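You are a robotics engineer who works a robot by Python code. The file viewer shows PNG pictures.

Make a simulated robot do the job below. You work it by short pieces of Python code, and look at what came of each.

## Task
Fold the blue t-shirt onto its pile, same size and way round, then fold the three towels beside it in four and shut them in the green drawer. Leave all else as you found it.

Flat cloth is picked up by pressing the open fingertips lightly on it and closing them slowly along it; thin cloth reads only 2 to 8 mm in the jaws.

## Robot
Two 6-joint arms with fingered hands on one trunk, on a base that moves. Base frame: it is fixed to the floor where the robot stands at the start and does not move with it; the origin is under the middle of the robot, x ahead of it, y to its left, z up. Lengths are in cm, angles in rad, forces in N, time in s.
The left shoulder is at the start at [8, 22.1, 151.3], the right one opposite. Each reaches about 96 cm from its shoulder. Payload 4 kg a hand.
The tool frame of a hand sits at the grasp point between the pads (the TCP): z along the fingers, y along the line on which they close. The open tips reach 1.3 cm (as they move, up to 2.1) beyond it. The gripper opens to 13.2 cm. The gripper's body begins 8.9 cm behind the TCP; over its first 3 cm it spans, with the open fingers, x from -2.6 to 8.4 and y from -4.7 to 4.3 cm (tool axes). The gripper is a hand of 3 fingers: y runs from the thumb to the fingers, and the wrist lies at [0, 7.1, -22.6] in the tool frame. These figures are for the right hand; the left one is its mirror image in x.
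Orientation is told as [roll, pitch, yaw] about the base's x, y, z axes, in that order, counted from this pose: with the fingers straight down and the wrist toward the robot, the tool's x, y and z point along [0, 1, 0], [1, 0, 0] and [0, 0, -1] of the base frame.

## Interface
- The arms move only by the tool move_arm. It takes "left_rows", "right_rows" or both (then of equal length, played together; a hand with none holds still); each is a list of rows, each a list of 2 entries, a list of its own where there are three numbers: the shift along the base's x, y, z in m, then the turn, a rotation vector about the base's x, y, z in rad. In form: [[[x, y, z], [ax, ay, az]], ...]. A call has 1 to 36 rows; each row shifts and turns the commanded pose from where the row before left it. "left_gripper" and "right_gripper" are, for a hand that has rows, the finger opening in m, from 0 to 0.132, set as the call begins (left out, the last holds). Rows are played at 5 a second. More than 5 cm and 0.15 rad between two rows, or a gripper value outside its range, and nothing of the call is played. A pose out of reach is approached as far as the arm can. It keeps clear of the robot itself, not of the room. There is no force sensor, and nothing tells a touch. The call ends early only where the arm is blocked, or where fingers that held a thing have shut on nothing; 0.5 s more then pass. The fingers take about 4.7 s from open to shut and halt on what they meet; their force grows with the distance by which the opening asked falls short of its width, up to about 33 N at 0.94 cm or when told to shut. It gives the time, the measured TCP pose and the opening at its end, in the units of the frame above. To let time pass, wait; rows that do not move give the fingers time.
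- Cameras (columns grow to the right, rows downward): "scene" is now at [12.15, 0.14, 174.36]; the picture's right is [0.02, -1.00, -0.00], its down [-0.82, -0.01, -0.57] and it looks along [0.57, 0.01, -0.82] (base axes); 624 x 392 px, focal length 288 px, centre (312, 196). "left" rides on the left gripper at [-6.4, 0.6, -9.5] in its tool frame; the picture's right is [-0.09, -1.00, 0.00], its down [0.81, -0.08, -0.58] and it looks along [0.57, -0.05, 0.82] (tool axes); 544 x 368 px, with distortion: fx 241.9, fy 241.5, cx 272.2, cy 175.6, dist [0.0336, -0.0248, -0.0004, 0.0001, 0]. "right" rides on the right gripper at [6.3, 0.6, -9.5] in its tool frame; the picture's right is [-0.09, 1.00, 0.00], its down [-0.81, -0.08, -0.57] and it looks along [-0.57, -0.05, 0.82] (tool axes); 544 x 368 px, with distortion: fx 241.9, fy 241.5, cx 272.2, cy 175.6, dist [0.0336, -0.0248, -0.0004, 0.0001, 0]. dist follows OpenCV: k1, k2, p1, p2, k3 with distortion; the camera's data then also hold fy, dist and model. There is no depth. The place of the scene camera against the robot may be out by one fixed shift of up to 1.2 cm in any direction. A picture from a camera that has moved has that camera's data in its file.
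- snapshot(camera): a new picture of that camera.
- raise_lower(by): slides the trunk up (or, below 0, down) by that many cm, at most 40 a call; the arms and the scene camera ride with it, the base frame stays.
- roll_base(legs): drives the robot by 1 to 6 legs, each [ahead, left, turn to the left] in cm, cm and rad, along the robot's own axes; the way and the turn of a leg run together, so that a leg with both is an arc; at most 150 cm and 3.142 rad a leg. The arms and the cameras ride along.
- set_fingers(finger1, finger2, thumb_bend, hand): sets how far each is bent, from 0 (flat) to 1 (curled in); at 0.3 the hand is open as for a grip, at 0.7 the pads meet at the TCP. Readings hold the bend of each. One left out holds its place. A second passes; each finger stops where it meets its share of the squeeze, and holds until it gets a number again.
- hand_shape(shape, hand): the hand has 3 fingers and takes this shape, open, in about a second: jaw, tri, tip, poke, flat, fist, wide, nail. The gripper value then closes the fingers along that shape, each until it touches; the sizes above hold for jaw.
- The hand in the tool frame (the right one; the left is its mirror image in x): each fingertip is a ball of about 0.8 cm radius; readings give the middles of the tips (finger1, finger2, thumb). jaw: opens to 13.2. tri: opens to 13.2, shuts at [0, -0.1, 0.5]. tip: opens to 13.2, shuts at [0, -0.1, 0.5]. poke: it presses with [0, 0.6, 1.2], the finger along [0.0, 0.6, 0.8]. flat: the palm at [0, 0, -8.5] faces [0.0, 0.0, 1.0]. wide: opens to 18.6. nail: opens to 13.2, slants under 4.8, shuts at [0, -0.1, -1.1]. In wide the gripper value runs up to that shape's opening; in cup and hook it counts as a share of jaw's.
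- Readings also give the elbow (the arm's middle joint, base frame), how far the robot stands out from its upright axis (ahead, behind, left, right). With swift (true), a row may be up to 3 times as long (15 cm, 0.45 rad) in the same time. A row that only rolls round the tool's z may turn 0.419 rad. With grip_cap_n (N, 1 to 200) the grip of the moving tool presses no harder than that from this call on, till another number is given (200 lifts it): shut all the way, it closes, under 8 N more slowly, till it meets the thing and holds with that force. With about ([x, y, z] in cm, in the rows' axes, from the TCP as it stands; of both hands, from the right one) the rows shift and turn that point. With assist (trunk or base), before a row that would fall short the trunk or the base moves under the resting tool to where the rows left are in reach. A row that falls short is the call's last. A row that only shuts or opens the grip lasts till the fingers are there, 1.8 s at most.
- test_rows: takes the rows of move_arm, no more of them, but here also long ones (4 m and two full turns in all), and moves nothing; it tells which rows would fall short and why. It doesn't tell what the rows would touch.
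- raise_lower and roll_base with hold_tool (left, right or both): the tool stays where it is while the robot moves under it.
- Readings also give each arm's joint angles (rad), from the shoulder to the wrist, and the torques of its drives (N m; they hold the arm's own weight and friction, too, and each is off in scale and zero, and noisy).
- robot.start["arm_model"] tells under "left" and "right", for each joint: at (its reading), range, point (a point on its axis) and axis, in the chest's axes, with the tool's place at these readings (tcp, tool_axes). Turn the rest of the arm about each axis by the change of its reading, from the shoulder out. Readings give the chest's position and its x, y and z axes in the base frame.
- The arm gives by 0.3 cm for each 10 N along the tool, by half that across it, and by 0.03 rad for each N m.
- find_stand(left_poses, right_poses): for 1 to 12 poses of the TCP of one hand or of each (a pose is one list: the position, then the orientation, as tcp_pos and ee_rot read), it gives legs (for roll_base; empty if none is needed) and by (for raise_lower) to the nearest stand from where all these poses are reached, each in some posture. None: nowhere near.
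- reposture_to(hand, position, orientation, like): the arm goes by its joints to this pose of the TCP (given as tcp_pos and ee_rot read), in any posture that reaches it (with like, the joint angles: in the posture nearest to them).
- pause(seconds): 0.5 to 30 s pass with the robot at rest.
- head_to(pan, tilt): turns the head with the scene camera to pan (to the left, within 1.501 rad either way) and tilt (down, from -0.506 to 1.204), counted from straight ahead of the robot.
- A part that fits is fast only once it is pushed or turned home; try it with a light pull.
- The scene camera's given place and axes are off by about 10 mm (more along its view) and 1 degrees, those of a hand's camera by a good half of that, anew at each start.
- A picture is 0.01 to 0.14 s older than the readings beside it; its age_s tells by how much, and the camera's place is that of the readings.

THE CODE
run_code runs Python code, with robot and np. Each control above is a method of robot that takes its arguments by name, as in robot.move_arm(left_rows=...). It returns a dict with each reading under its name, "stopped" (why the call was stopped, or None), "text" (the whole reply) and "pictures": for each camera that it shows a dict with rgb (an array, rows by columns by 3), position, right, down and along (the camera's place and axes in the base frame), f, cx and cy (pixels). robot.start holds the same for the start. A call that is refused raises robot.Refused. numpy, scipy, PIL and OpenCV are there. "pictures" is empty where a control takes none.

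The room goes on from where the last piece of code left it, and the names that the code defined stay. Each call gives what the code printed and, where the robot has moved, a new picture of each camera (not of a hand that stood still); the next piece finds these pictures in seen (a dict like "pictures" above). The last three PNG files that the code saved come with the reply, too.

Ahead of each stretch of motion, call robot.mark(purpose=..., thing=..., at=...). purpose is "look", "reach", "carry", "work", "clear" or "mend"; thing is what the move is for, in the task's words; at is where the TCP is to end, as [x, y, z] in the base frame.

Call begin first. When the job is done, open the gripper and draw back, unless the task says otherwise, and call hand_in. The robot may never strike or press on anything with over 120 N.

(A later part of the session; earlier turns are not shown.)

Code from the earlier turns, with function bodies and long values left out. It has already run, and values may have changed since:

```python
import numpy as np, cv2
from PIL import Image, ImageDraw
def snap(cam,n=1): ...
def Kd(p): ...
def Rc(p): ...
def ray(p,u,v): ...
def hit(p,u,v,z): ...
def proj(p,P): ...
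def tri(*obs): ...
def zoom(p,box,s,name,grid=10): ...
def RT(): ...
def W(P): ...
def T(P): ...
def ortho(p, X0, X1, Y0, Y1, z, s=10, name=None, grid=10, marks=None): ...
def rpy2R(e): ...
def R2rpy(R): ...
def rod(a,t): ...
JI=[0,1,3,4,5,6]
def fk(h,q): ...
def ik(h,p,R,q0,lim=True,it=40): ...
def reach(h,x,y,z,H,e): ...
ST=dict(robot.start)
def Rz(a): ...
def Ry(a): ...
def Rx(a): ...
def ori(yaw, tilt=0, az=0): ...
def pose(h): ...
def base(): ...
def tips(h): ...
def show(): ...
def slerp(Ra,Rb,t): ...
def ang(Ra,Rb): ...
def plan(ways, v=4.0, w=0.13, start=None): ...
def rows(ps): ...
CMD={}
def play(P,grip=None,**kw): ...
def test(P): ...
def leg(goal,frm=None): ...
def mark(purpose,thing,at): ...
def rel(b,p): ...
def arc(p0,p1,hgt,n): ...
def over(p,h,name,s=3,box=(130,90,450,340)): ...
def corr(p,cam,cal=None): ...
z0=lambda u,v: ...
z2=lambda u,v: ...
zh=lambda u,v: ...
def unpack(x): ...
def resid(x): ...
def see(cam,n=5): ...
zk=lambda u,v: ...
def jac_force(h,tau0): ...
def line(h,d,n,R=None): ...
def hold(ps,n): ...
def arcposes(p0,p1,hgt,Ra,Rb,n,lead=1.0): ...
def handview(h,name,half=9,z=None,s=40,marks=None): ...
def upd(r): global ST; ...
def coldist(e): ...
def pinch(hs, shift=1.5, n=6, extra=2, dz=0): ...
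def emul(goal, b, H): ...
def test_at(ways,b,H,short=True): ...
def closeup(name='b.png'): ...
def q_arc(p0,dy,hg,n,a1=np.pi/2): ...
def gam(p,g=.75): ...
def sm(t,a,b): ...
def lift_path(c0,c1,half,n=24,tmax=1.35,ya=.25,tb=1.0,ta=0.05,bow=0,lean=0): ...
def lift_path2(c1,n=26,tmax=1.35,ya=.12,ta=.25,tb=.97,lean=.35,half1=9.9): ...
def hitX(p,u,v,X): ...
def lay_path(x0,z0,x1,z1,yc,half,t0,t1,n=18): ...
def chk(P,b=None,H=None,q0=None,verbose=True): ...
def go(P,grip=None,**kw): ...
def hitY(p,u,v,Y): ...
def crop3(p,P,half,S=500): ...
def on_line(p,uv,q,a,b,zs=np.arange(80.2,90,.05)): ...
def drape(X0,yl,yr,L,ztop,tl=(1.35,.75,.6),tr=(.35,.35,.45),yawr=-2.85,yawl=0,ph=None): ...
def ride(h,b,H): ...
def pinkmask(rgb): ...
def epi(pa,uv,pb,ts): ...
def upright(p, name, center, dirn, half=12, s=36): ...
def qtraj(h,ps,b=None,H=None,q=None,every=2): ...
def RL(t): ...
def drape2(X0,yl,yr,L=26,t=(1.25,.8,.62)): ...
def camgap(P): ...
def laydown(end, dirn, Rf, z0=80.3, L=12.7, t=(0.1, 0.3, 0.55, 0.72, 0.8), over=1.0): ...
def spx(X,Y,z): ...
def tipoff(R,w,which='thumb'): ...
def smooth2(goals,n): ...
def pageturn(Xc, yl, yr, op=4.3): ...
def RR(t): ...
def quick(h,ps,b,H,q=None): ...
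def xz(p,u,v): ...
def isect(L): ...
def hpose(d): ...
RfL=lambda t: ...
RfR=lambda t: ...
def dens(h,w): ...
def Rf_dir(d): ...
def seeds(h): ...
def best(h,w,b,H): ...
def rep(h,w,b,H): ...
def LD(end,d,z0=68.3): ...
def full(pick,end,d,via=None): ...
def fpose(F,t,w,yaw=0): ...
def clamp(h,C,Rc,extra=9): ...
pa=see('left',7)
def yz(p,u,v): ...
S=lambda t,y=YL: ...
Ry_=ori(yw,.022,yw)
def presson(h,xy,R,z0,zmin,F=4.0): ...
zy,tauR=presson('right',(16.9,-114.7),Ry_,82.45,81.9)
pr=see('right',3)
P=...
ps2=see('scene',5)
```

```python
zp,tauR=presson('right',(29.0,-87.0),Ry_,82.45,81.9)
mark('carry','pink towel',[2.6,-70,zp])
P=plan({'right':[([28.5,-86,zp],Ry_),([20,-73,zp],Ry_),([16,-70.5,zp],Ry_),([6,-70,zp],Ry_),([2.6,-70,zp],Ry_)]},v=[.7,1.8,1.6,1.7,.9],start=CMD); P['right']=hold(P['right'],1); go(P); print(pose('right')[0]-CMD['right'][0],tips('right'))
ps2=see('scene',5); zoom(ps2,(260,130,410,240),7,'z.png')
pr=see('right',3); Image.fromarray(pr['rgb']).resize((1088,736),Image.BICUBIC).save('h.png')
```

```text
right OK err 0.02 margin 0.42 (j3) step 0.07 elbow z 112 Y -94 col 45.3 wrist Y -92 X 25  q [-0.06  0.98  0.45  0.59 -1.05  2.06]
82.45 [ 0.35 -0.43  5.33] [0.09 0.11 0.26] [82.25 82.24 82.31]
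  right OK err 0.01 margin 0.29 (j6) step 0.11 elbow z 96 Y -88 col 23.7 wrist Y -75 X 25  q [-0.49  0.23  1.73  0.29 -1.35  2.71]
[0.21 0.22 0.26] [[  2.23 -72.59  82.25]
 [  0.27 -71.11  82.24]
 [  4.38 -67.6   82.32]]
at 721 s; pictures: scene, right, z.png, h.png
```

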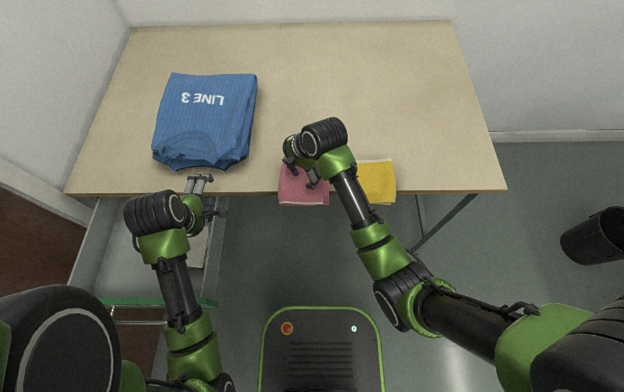

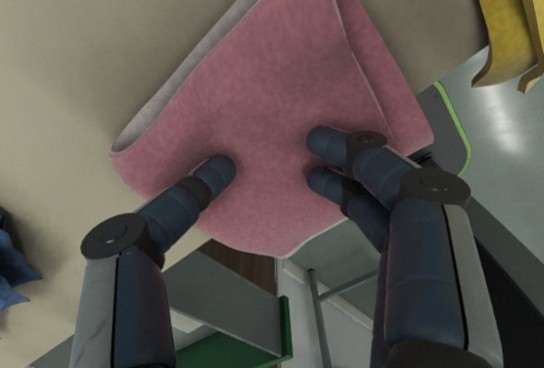

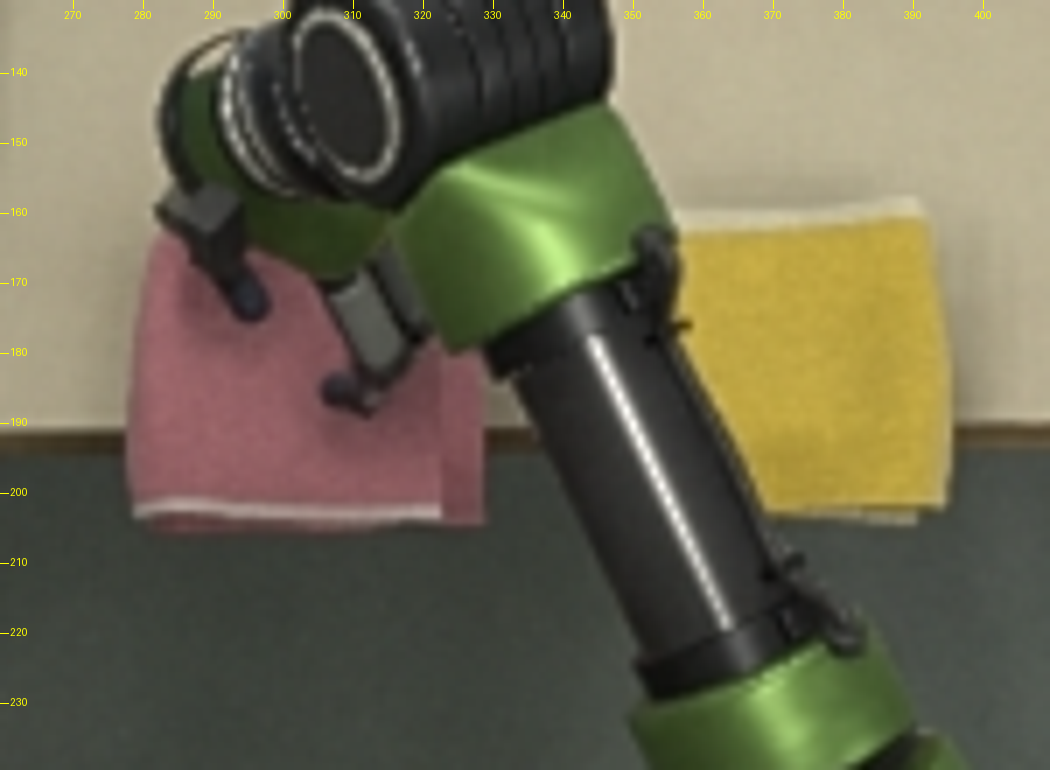

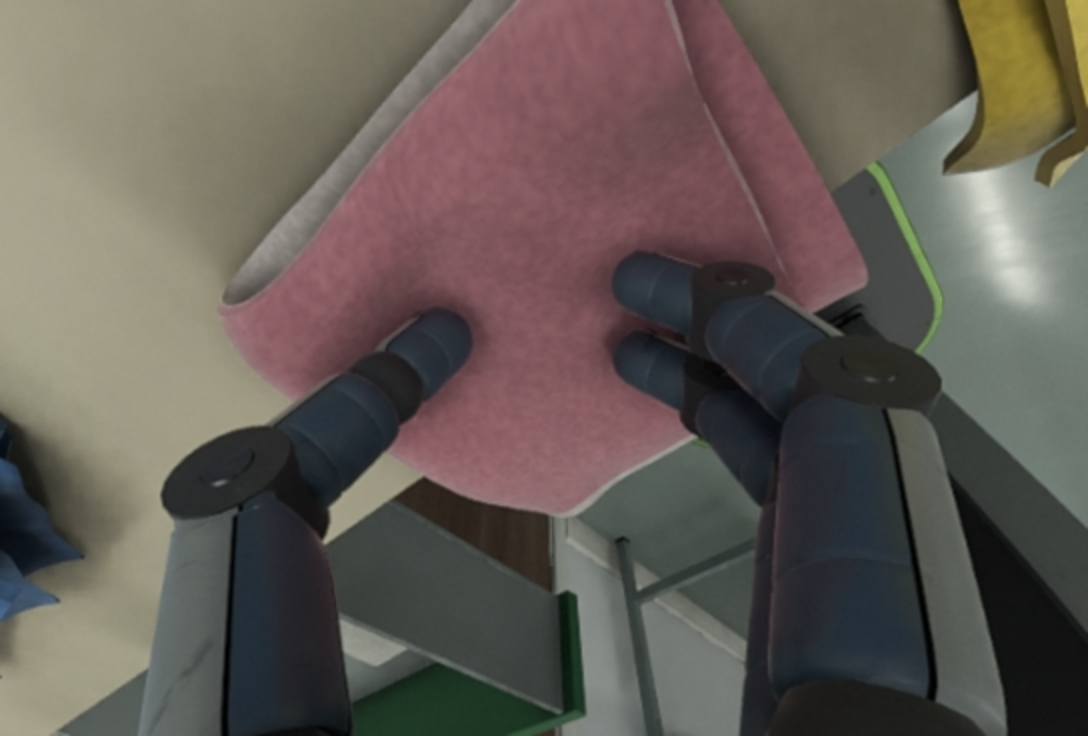

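```python
def armgap(P,H=None):
    H=ST['chest position'][2] if H is None else H; b=base(); q={h:np.array(ST[h+'_joint angles'])[JI] for h in P}; out=[]
    for i in range(len(P['left'])):
        S_={}
        for h in P:
            p,R=P[h][i]; pc=Rz(-b[2])@(p-np.array([b[0],b[1],H]))-np.array([.2,0,0]); q[h],e=ik(h,pc,Rz(-b[2])@R,q[h],it=40)
            t,_,pts=fk(h,q[h])[:3]; K=[pts[2],pts[3],pts[4],pts[5],t]
            S_[h]=np.array([a+(c_-a)*s for a,c_ in zip(K,K[1:]) for s in np.linspace(0,1,5)])
        out.append(np.linalg.norm(S_['left'][:,None]-S_['right'][None],axis=2).min())
    return np.round(out)
Yy=-88.8; Rc=ori(0,1.15)
Rpark=ori(-2.0,.35,.3)
ways={'right':[([2.6,-70,84.2],Ry_),([4,-76,88],Ry_),([4,-98,89],ori(-2.1,.15,.3)),([2,-116,89],Rpark),([1,-119,89],Rpark),([1,-119,89],Rpark)],
      'left':[([-4,-46,88],ori(0,.95)),([-4.5,-49,88],ori(0,1.0)),([-8,-66,88],ori(0,1.1)),([-10.5,-84,83],Rc),([-8.5,Yy,81],Rc),([-1.6,Yy,81.2],Rc)]}
P=plan(ways,v=[.9,2.5,3.8,3.5,2,1.2],w=.12,start=CMD); chk(P); print(armgap(P))
```

```text
right OK err 0.01 margin 0.07 (j5) step 0.10 elbow z 94 Y -90 col 23.7 wrist Y -75 X -0  q [ 0.77  0.25  1.81  1.06 -1.94  1.61]
  left OK err 0.00 margin 0.14 (j3) step 0.15 elbow z 93 Y -45 col 8.7 wrist Y -46 X -18  q [-1.03  0.12  1.63 -0.38 -1.51  1.  ]
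[25. 25. 25. 26. 27. 28. 29. 30. 31. 32. 33. 34. 32. 30. 27. 25. 23. 21. 20. 19. 18. 18. 19. 19. 20. 20. 21.]
at 721 s; pictures: none, as the robot has not moved
```

```python
mark('reach','yellow towel',[-1.6,Yy,81.2])
go(P,{'left':7.5}); show(); print(tips('left'))
pa=see('left',3); Image.fromarray(pa['rgb']).resize((1088,736),Image.BICUBIC).save('h.png')
ps2=see('scene',5); zoom(ps2,(260,130,410,240),7,'z.png')
```

```text
right OK err 0.01 margin 0.07 (j5) step 0.10 elbow z 94 Y -90 col 23.7 wrist Y -75 X -0  q [ 0.77  0.25  1.81  1.06 -1.94  1.61]
  left OK err 0.00 margin 0.14 (j3) step 0.15 elbow z 93 Y -45 col 8.7 wrist Y -46 X -18  q [-1.03  0.12  1.63 -0.38 -1.51  1.  ]
left [ -1.52 -88.82  81.1 ] rpy [ 0.   -1.15 -0.  ] w 7.39 q [-1.03  0.12  1.64 -0.38 -1.51  1.  ]
right [   1.03 -118.84   89.05] rpy [ 0.27  0.23 -1.96] w 3.67 q [ 0.76  0.25  1.83  1.06 -1.94  1.62]
base [-49.33 -74.4   -0.  ] H 131.05 t 727.7
[[  0.78 -90.05  84.96]
 [  0.81 -87.61  84.94]
 [ -3.06 -88.9   76.72]]
Traceback (most recent call last):
  File "code239", line 3, in <module>
    pa=see('left',3); Image.fromarray(pa['rgb']).resize((1088,736),Image.BICUBIC).save('h.png')
  File "code13", line 5, in see
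    p=_snap(cam,n); p['hd']=ST['robot x, y, heading'][2]; q=corr(p,cam); q['raw']=p; return q
                                                            ~~~~^^^^^^^
  File "code12", line 5, in corr
    cal=cal or CAL; q=dict(p); R=Rot.from_matrix(Rc(p)).as_matrix(); c=cal[cam]
                                                 ~~^^^
TypeError: 'numpy.ndarray' object is not callable
at 728 s; pictures: scene, right, left
```

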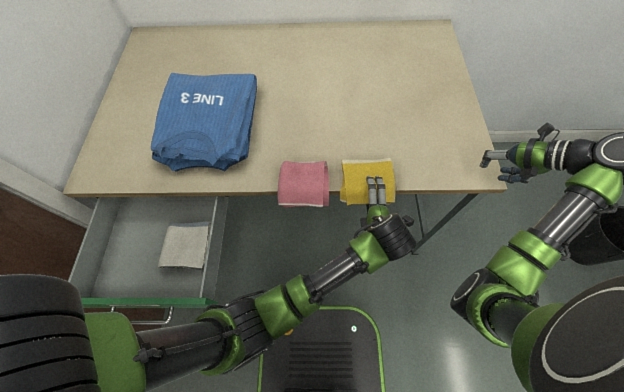

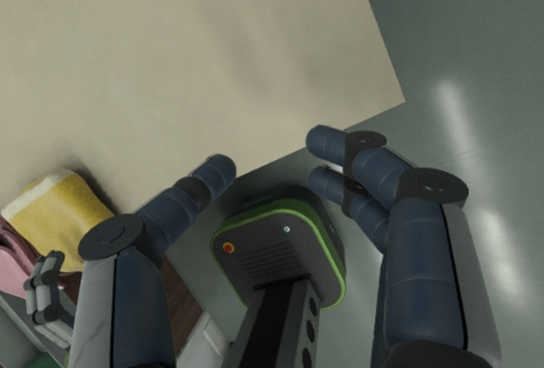

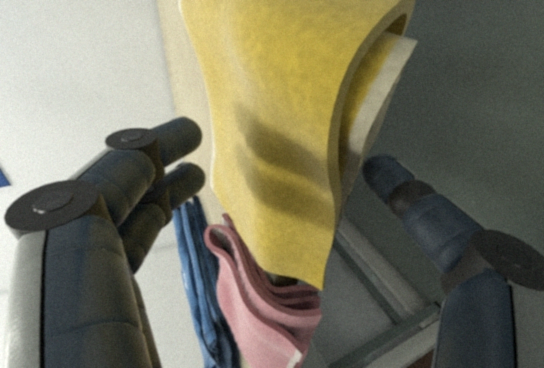

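```python
RC_=ori(0,1.15)
def Rc(p): return np.column_stack([p['right'],p['down'],p['along']])
pa=see('left',5); Image.fromarray(gam(pa,.8)['rgb']).resize((1088,736),Image.BICUBIC).save('h.png')
print(np.abs(np.array(pa['along'])-np.array(pa['raw']['along'])).max(), proj(pa,W(tips('left'))))
ps2=see('scene',5); zoom(ps2,(260,130,410,240),7,'z.png')
pr=see('right',5); zoom(gam(pr,.7),(0,160,130,360),5,'o.png')
```

```text
0.004099233425189197 [[190.31 135.1 ]
 [196.63 178.34]
 [379.48 168.08]]
at 728 s; pictures: h.png, z.png, o.png
```

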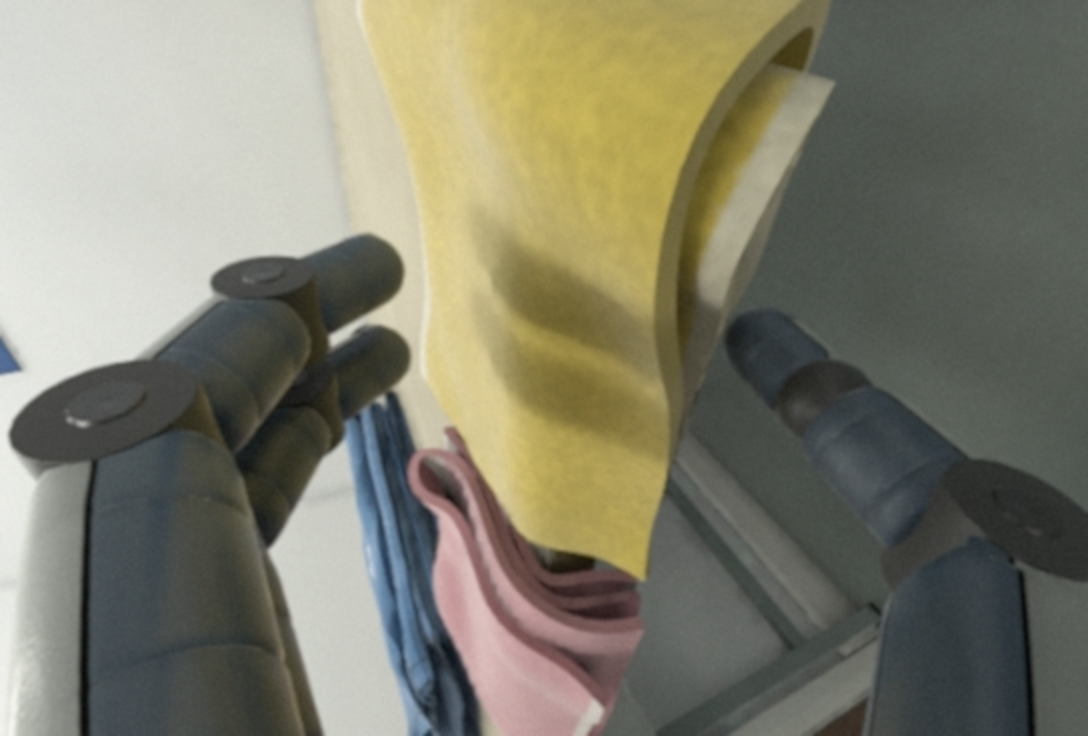

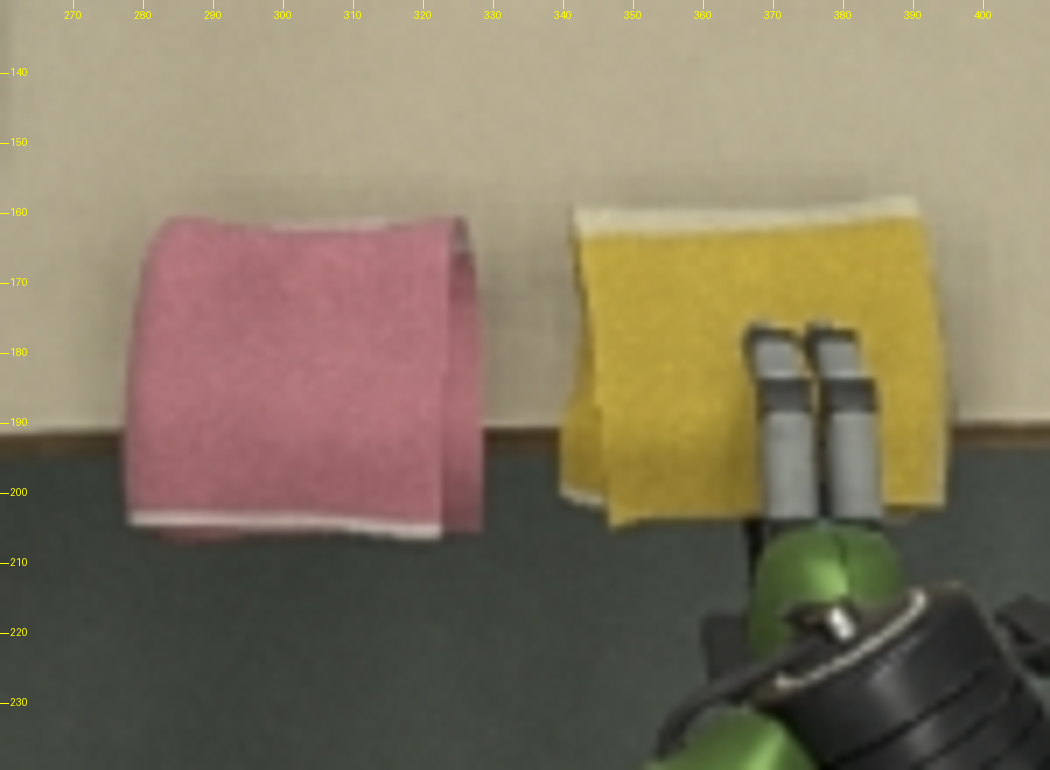

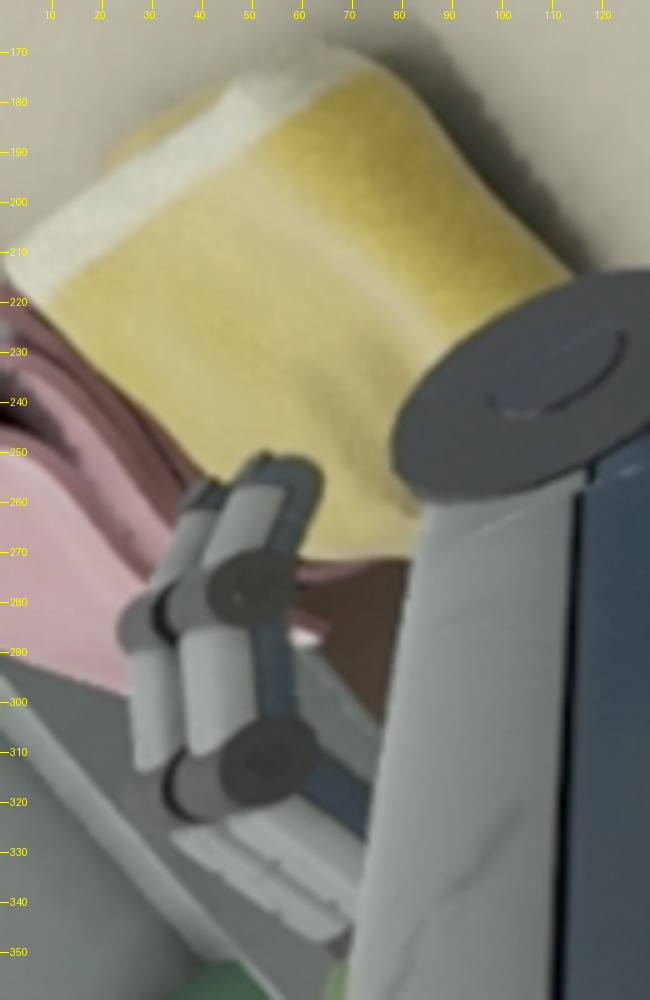

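```python
print('top hem',isect([xz(pa,329,165),xz(ps2,367,203.5)]))
for uv in ((365,155),(372,140),(355,180)): print('low edge',uv,hitY(pa,*uv,-89),isect([xz(pa,*uv),xz(ps2,367,203.5)])[0])
print('pink hem corner',isect([xz(pa,297,358),xz(ps2,322,206)]), isect([xz(pa,321,315),xz(ps2,328,205)]))
print('pink Y',T(hit(ps2,277.5,200,81.5)),T(hit(ps2,322.5,200,81.5)),T(hit(ps2,328.5,200,80.5)))
```

```text
top hem (array([-4.99, 81.74]), [0.0, -0.0])
low edge (365, 155) [ -1.92 -89.    76.63] [-3.59 78.66]
low edge (372, 140) [ -0.63 -89.    74.92] [-3.48 78.41]
low edge (355, 180) [ -3.55 -89.    78.72] [-3.69 78.88]
pink hem corner (array([-5.11, 80.6 ]), [-0.0, 0.0]) (array([-3.42, 77.48]), [-0.0, 0.0])
pink Y [ -3.59 -63.21  81.5 ] [ -3.72 -75.54  81.5 ] [ -3.26 -77.22  80.5 ]
at 728 s; pictures: none, as the robot has not moved
```

```python
P=plan({'left':[([-1.45,Yy,81.3],ori(0,1.28))]},v=1,w=.05,start=CMD); P['left']=hold(P['left'],12)
go(P,{'left':0}); show(); print(tips('left'))
pa=see('left',3); Image.fromarray(gam(pa,.8)['rgb']).resize((1088,736),Image.BICUBIC).save('h.png')
```

```text
left OK err 0.00 margin 0.49 (j5) step 0.04 elbow z 94 Y -59 col 16.5 wrist Y -89 X -20  q [-1.06  0.1   1.6  -0.51 -1.41  1.07]
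left [ -1.37 -88.86  81.3 ] rpy [ 0.01 -1.28 -0.01] w 1.06 q [-1.06  0.09  1.61 -0.51 -1.41  1.07]
right [   1.03 -118.87   89.02] rpy [ 0.27  0.23 -1.96] w 3.67 q [ 0.76  0.25  1.83  1.06 -1.94  1.62]
base [-49.32 -74.4   -0.  ] H 131.05 t 731.2
[[ -0.54 -90.    82.23]
 [ -0.59 -87.72  82.2 ]
 [ -1.43 -88.89  79.95]]
at 731 s; pictures: scene, left, h.png
```

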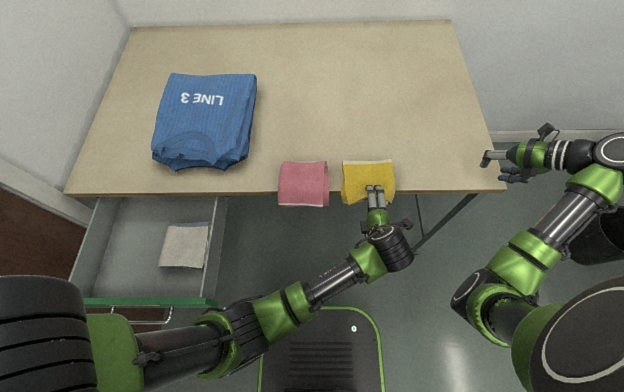

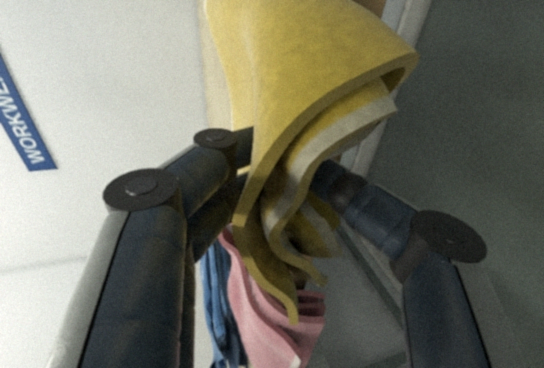

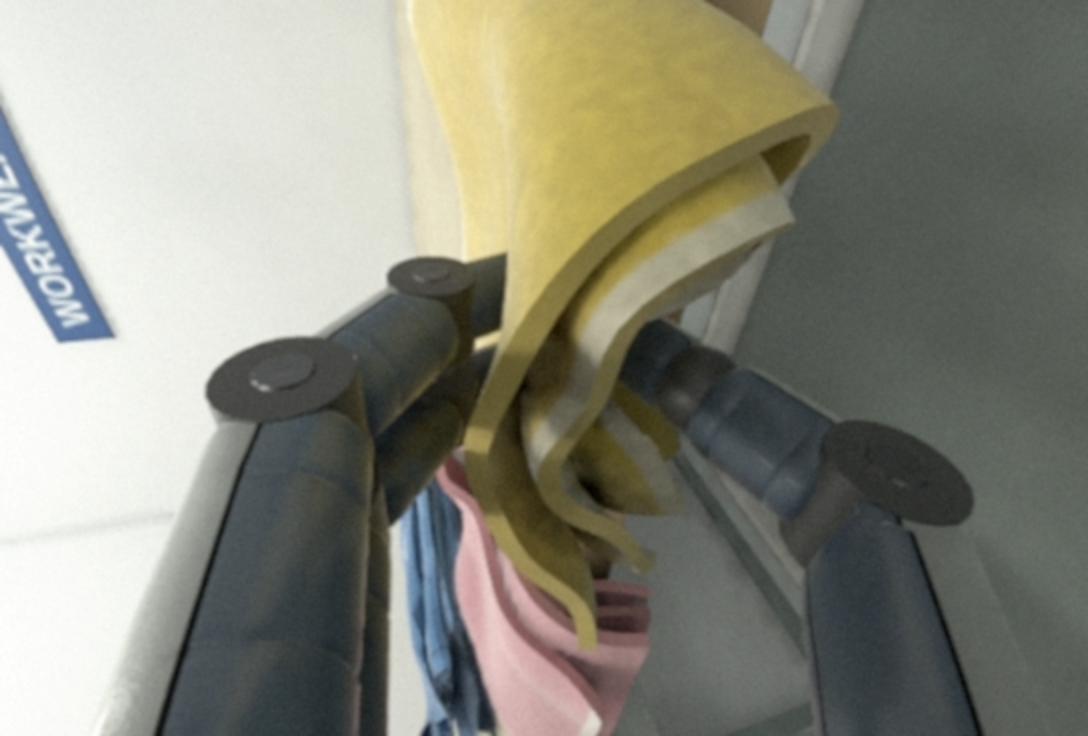

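```python
pa=see('left',9); zoom(gam(pa,.6),(230,70,410,290),5,'h.png')
pr=see('right',5); zoom(gam(pr,.7),(0,160,130,360),5,'o.png')
```

```text
at 731 s; pictures: h.png, o.png
```

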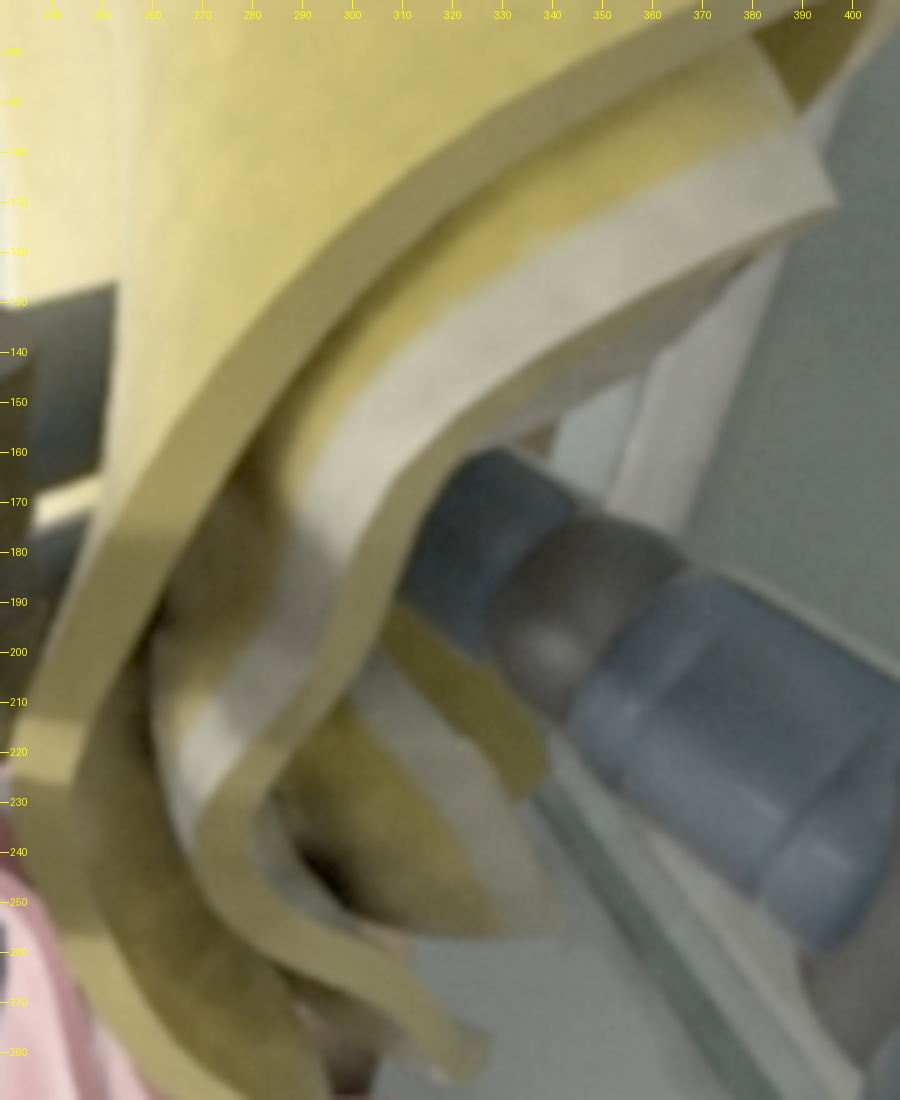

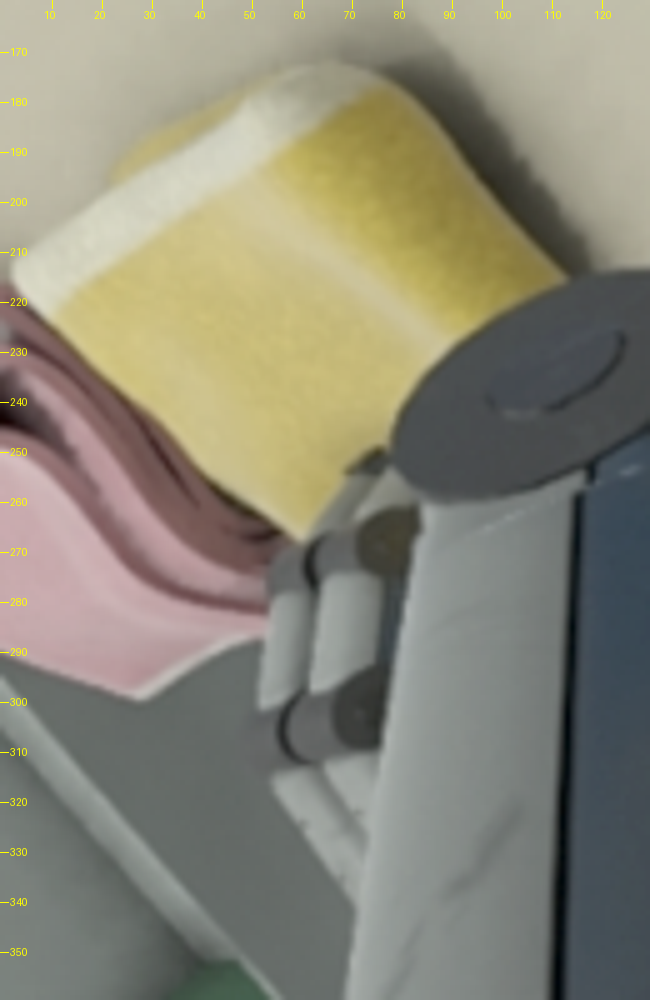

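```python
mark('carry','yellow towel',[-9,-18.5,72.6])
upd(robot.raise_lower(by=4))
for h in CMD: CMD[h]=pose(h)
show(); print(tips('left'))
pa=see('left',9); zoom(gam(pa,.6),(230,40,440,290),4,'h.png')
pr=see('right',5); zoom(gam(pr,.7),(0,130,160,360),5,'o.png')
```

```text
left [ -1.43 -88.89  85.13] rpy [ 0.   -1.28 -0.01] w 1.06 q [-1.06  0.09  1.61 -0.51 -1.41  1.07]
right [   1.11 -118.88   93.  ] rpy [ 0.27  0.23 -1.96] w 3.67 q [ 0.76  0.25  1.83  1.06 -1.94  1.62]
base [-49.33 -74.4   -0.  ] H 134.99 t 732.6
[[ -0.59 -90.03  86.06]
 [ -0.64 -87.75  86.03]
 [ -1.49 -88.92  83.78]]
at 733 s; pictures: scene, right, left, h.png, o.png
```

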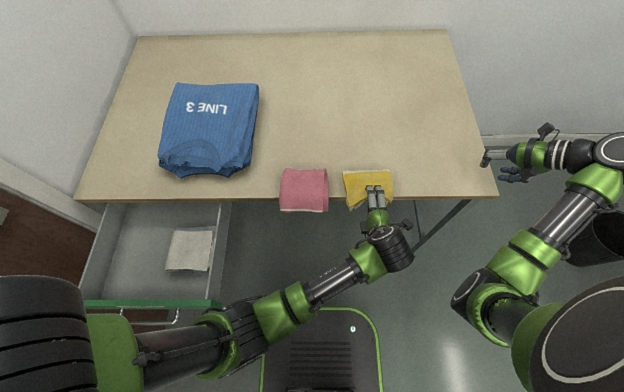

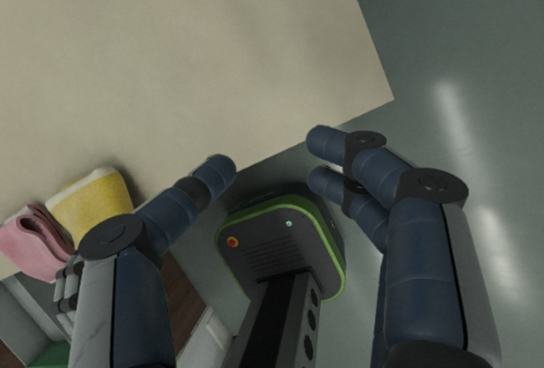

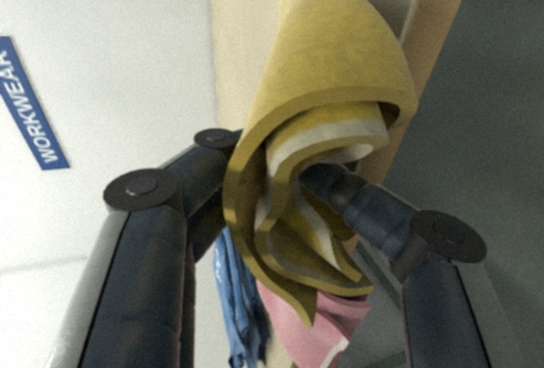

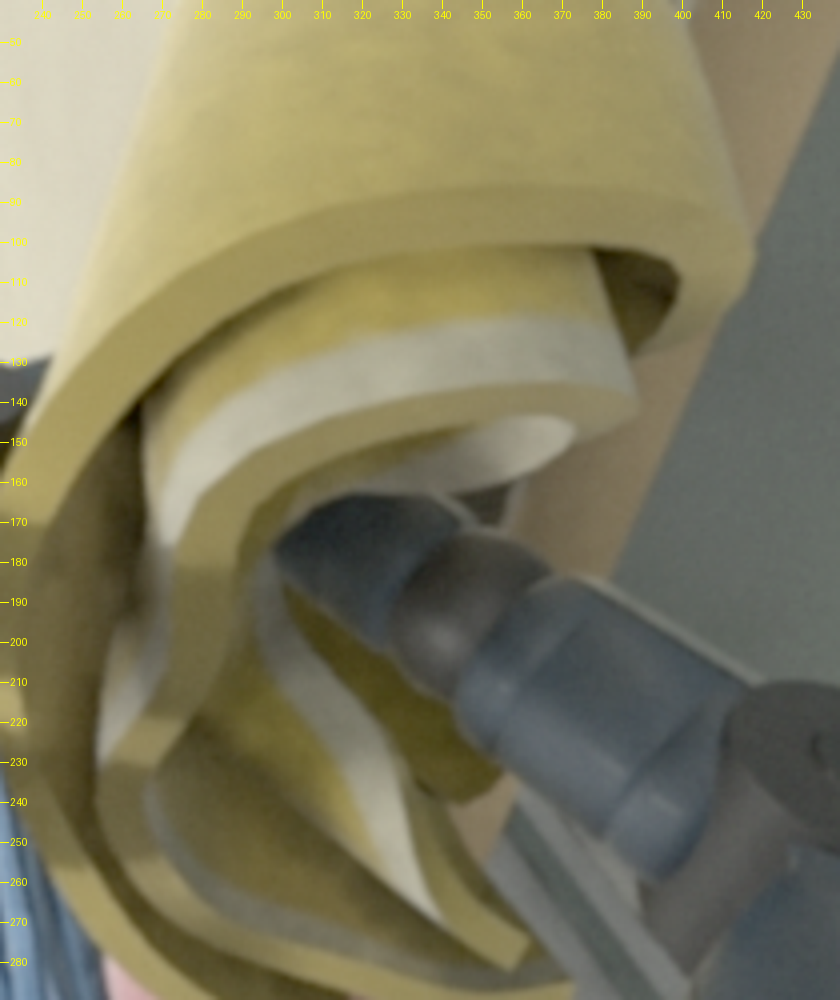

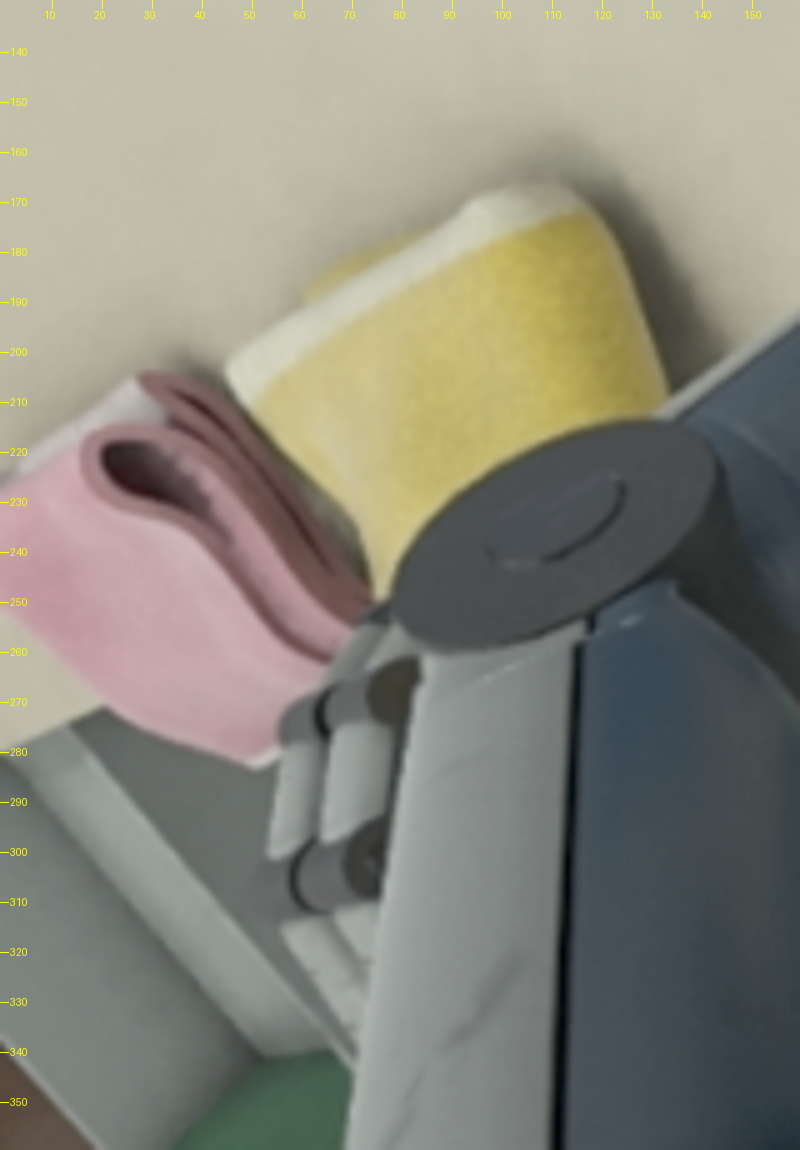

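```python
mark('mend','yellow towel',[-1.6,Yy,81.2])
R15=ori(0,1.48)
P=plan({'left':[([-1.2,Yy,82.6],ori(0,1.36)),([-1.45,Yy,81.2],R15)]},v=[1.0,.6],w=.06,start=CMD); go(P)
P=plan({'left':[([-1.55,Yy,80.0],R15)]},v=.12,start=CMD); P['left']=hold(P['left'],2); go(P,{'left':7.5}); show(); print(tips('left'))
pa=see('left',5); Image.fromarray(gam(pa,.7)['rgb']).resize((1088,736),Image.BICUBIC).save('h.png')
ps2=see('scene',5); zoom(ps2,(260,130,410,240),7,'z.png')
```

```text
left OK err 0.00 margin 0.60 (j5) step 0.05 elbow z 98 Y -59 col 16.1 wrist Y -89 X -21  q [-1.11  0.09  1.36 -0.76 -1.17  1.32]
  left OK err 0.01 margin 0.76 (j1) step 0.00 elbow z 98 Y -59 col 16.1 wrist Y -89 X -23  q [-1.11  0.1   1.32 -0.77 -1.14  1.35]
left [ -1.49 -88.77  80.13] rpy [ 0.02 -1.48 -0.02] w 7.51 q [-1.11  0.09  1.34 -0.76 -1.15  1.33]
right [   1.1  -118.88   93.04] rpy [ 0.27  0.23 -1.96] w 3.67 q [ 0.76  0.25  1.83  1.06 -1.94  1.62]
base [-49.33 -74.4   -0.  ] H 135.0 t 737.9
[[ -0.61 -89.99  84.77]
 [ -0.55 -87.58  84.72]
 [ -1.45 -88.8   75.4 ]]
at 738 s; pictures: scene, left, h.png, z.png
```

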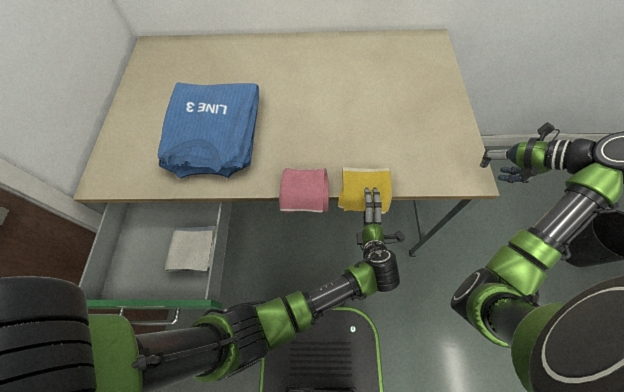

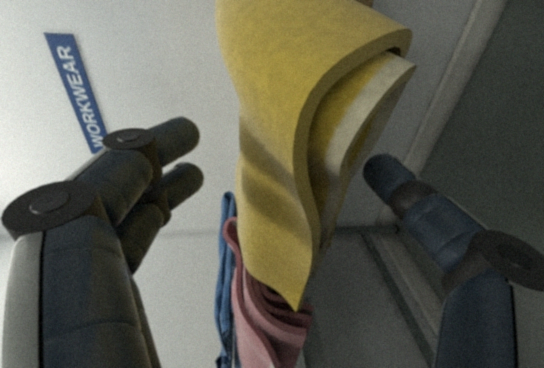

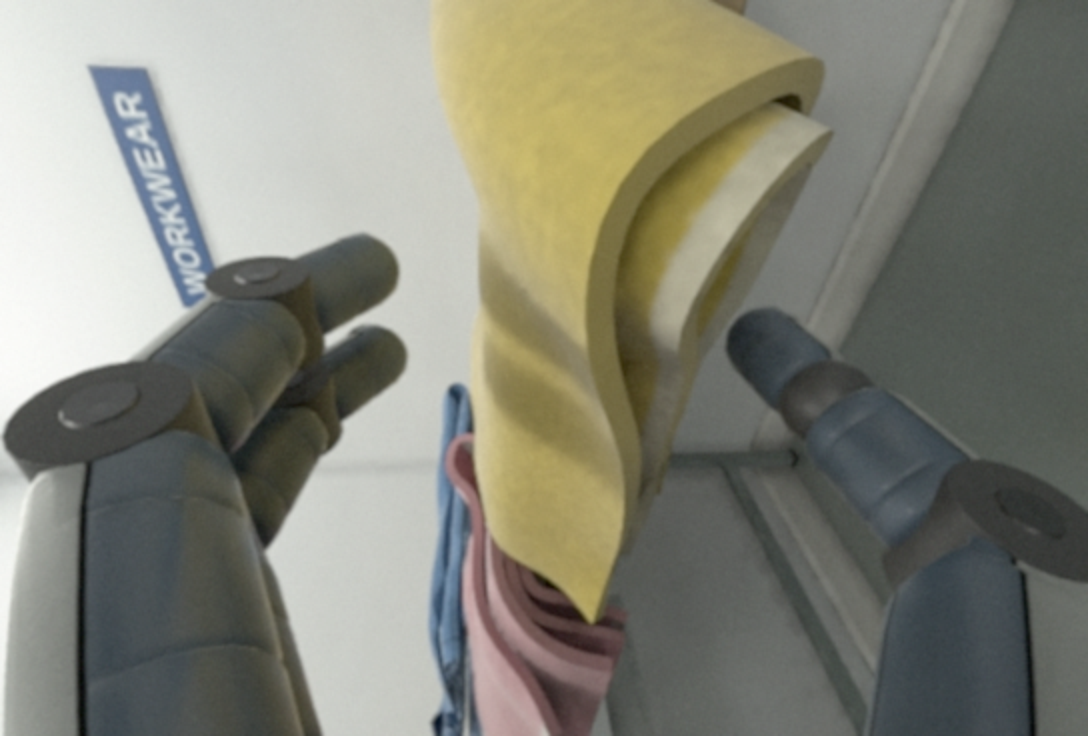

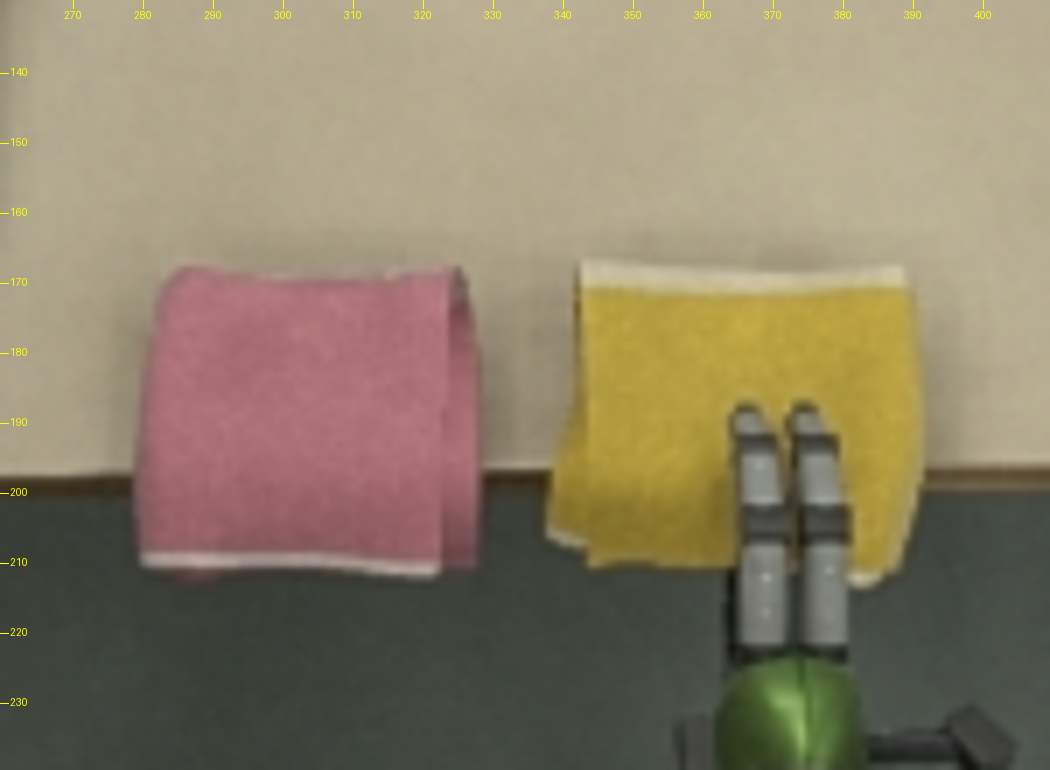

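```python
for uv in ((354,166),(370,135),(343,195),(340,165),(298,165)):
    o,d=xz(pa,*uv); print(uv,[ (X,round(o[1]+d[1]/d[0]*(X-o[0]),1)) for X in (-5,-4,-3,-2,-1)])
zoom(gam(pa,.55),(270,30,430,290),4,'h.png')
pr=see('right',5); zoom(gam(pr,.7),(0,130,160,360),5,'o.png')
```

```text
(354, 166) [(-5, np.float64(78.8)), (-4, np.float64(78.3)), (-3, np.float64(77.7)), (-2, np.float64(77.1)), (-1, np.float64(76.5))]
(370, 135) [(-5, np.float64(78.6)), (-4, np.float64(78.0)), (-3, np.float64(77.4)), (-2, np.float64(76.8)), (-1, np.float64(76.2))]
(343, 195) [(-5, np.float64(78.9)), (-4, np.float64(78.3)), (-3, np.float64(77.8)), (-2, np.float64(77.2)), (-1, np.float64(76.7))]
(340, 165) [(-5, np.float64(79.3)), (-4, np.float64(78.8)), (-3, np.float64(78.3)), (-2, np.float64(77.8)), (-1, np.float64(77.3))]
(298, 165) [(-5, np.float64(80.6)), (-4, np.float64(80.3)), (-3, np.float64(80.0)), (-2, np.float64(79.7)), (-1, np.float64(79.5))]
at 738 s; pictures: h.png, o.png
```

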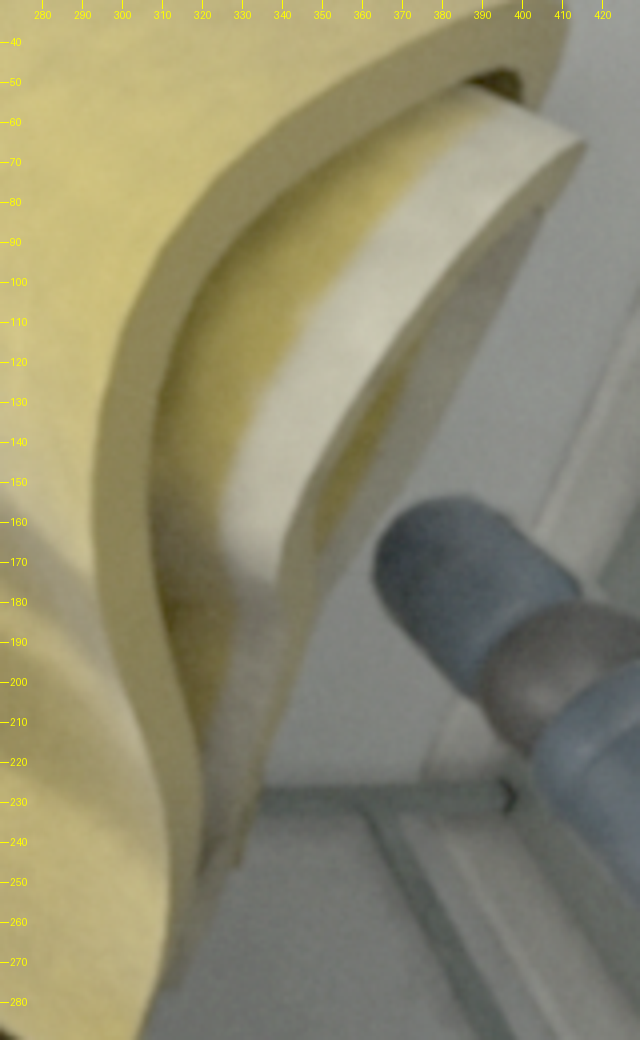

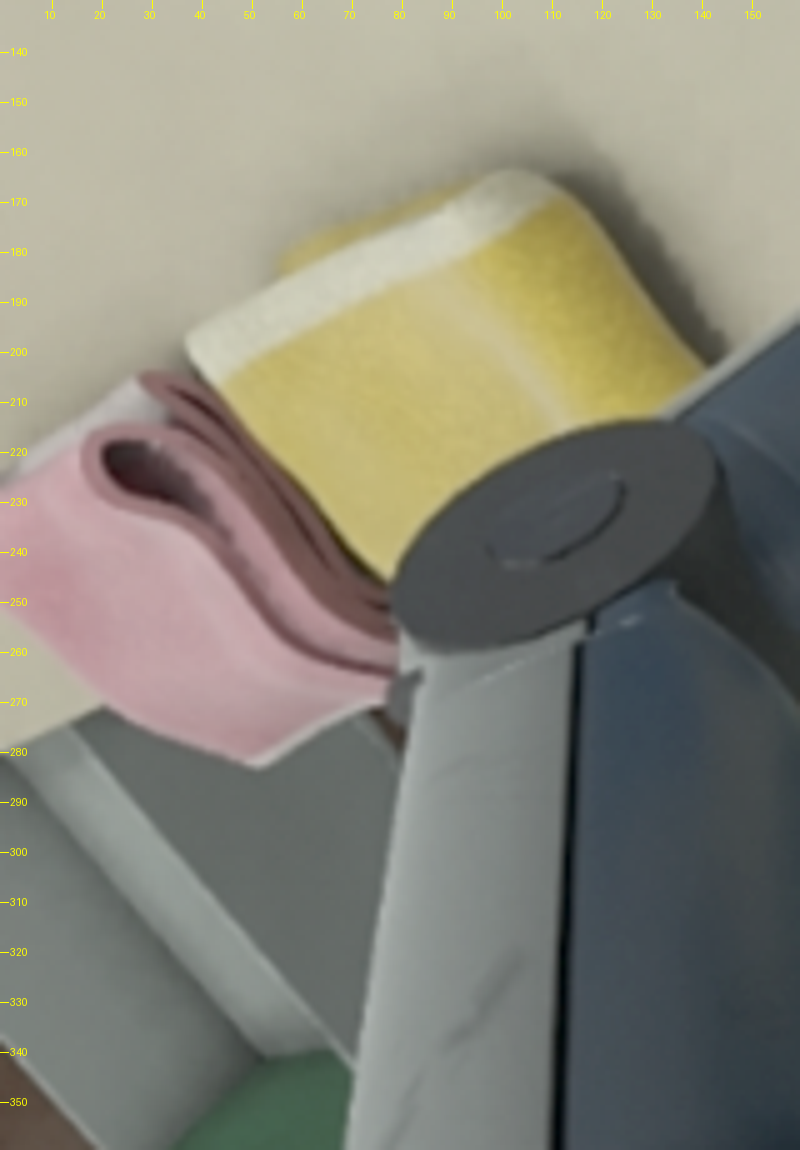

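```python
P=plan({'left':[([0,Yy,80.0],R15),([-.4,Yy,81.2],R15),([-1.3,Yy,81.8],R15)]},v=[.75,.6,.5],start=CMD); P['left']=hold(P['left'],1); go(P); print(tips('left'))
pa=see('left',3); zoom(gam(pa,.55),(270,30,430,290),4,'h.png')
```

```text
left OK err 0.01 margin 0.76 (j1) step 0.02 elbow z 98 Y -59 col 16.1 wrist Y -89 X -22  q [-1.11  0.09  1.38 -0.75 -1.18  1.3 ]
[[ -0.37 -89.92  86.54]
 [ -0.31 -87.51  86.49]
 [ -1.21 -88.72  77.17]]
at 740 s; pictures: scene, left, h.png
```

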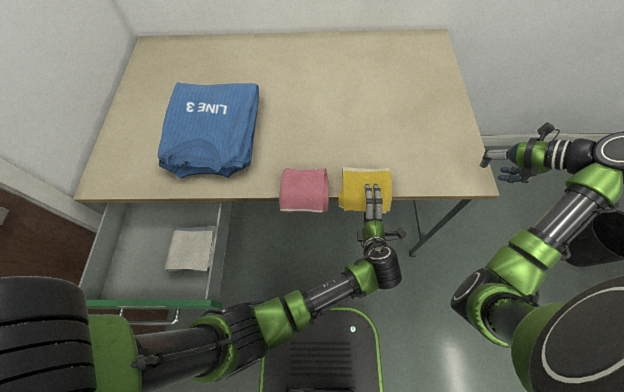

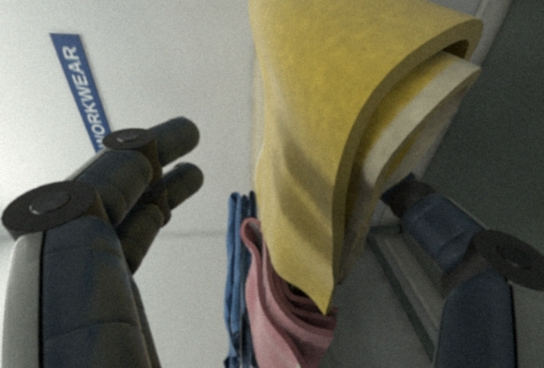

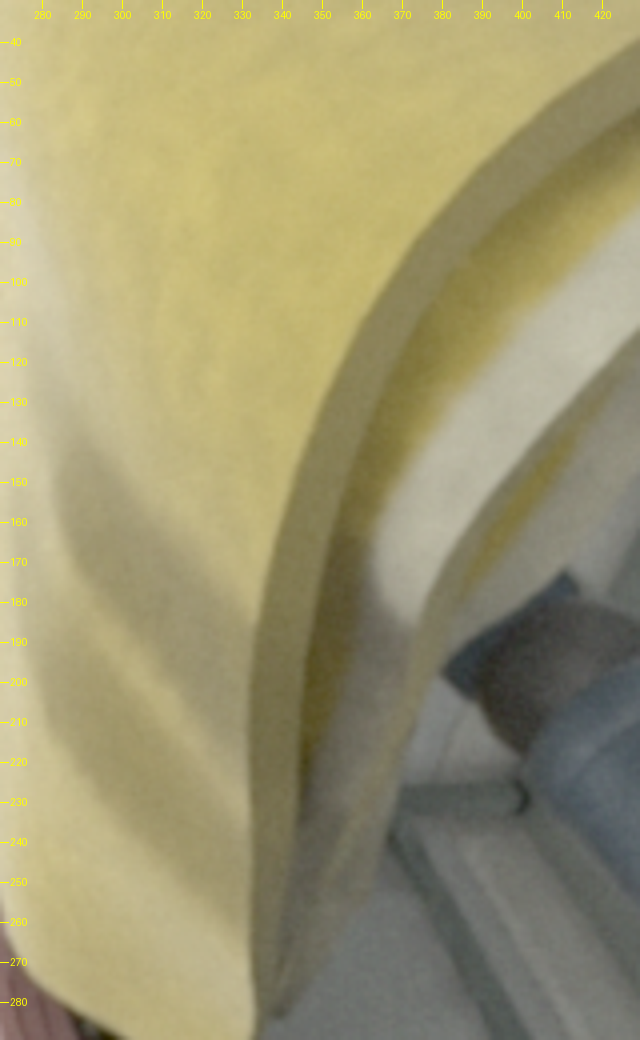

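```python
P=plan({'left':[([-1.3,Yy,81.8],R15),([-1.45,Yy,81.3],R15)]},v=[1,.06],start=CMD); P['left']=hold(P['left'],4)
go(P,{'left':0}); show(); print(tips('left'))
pa=see('left',5); zoom(gam(pa,.6),(200,20,440,330),3,'h.png')
```

```text
left OK err 0.01 margin 0.76 (j1) step 0.00 elbow z 98 Y -59 col 16.1 wrist Y -89 X -23  q [-1.11  0.09  1.37 -0.75 -1.17  1.31]
left [ -1.41 -88.76  81.39] rpy [ 0.02 -1.48 -0.02] w 0.84 q [-1.11  0.08  1.39 -0.76 -1.17  1.31]
right [   1.1  -118.87   93.04] rpy [ 0.27  0.23 -1.96] w 3.67 q [ 0.76  0.25  1.83  1.06 -1.94  1.62]
base [-49.33 -74.4   -0.  ] H 135.0 t 746.3
[[ -0.9  -89.97  82.14]
 [ -0.82 -87.49  82.23]
 [ -1.2  -88.7   80.06]]
at 746 s; pictures: scene, left, h.png
```

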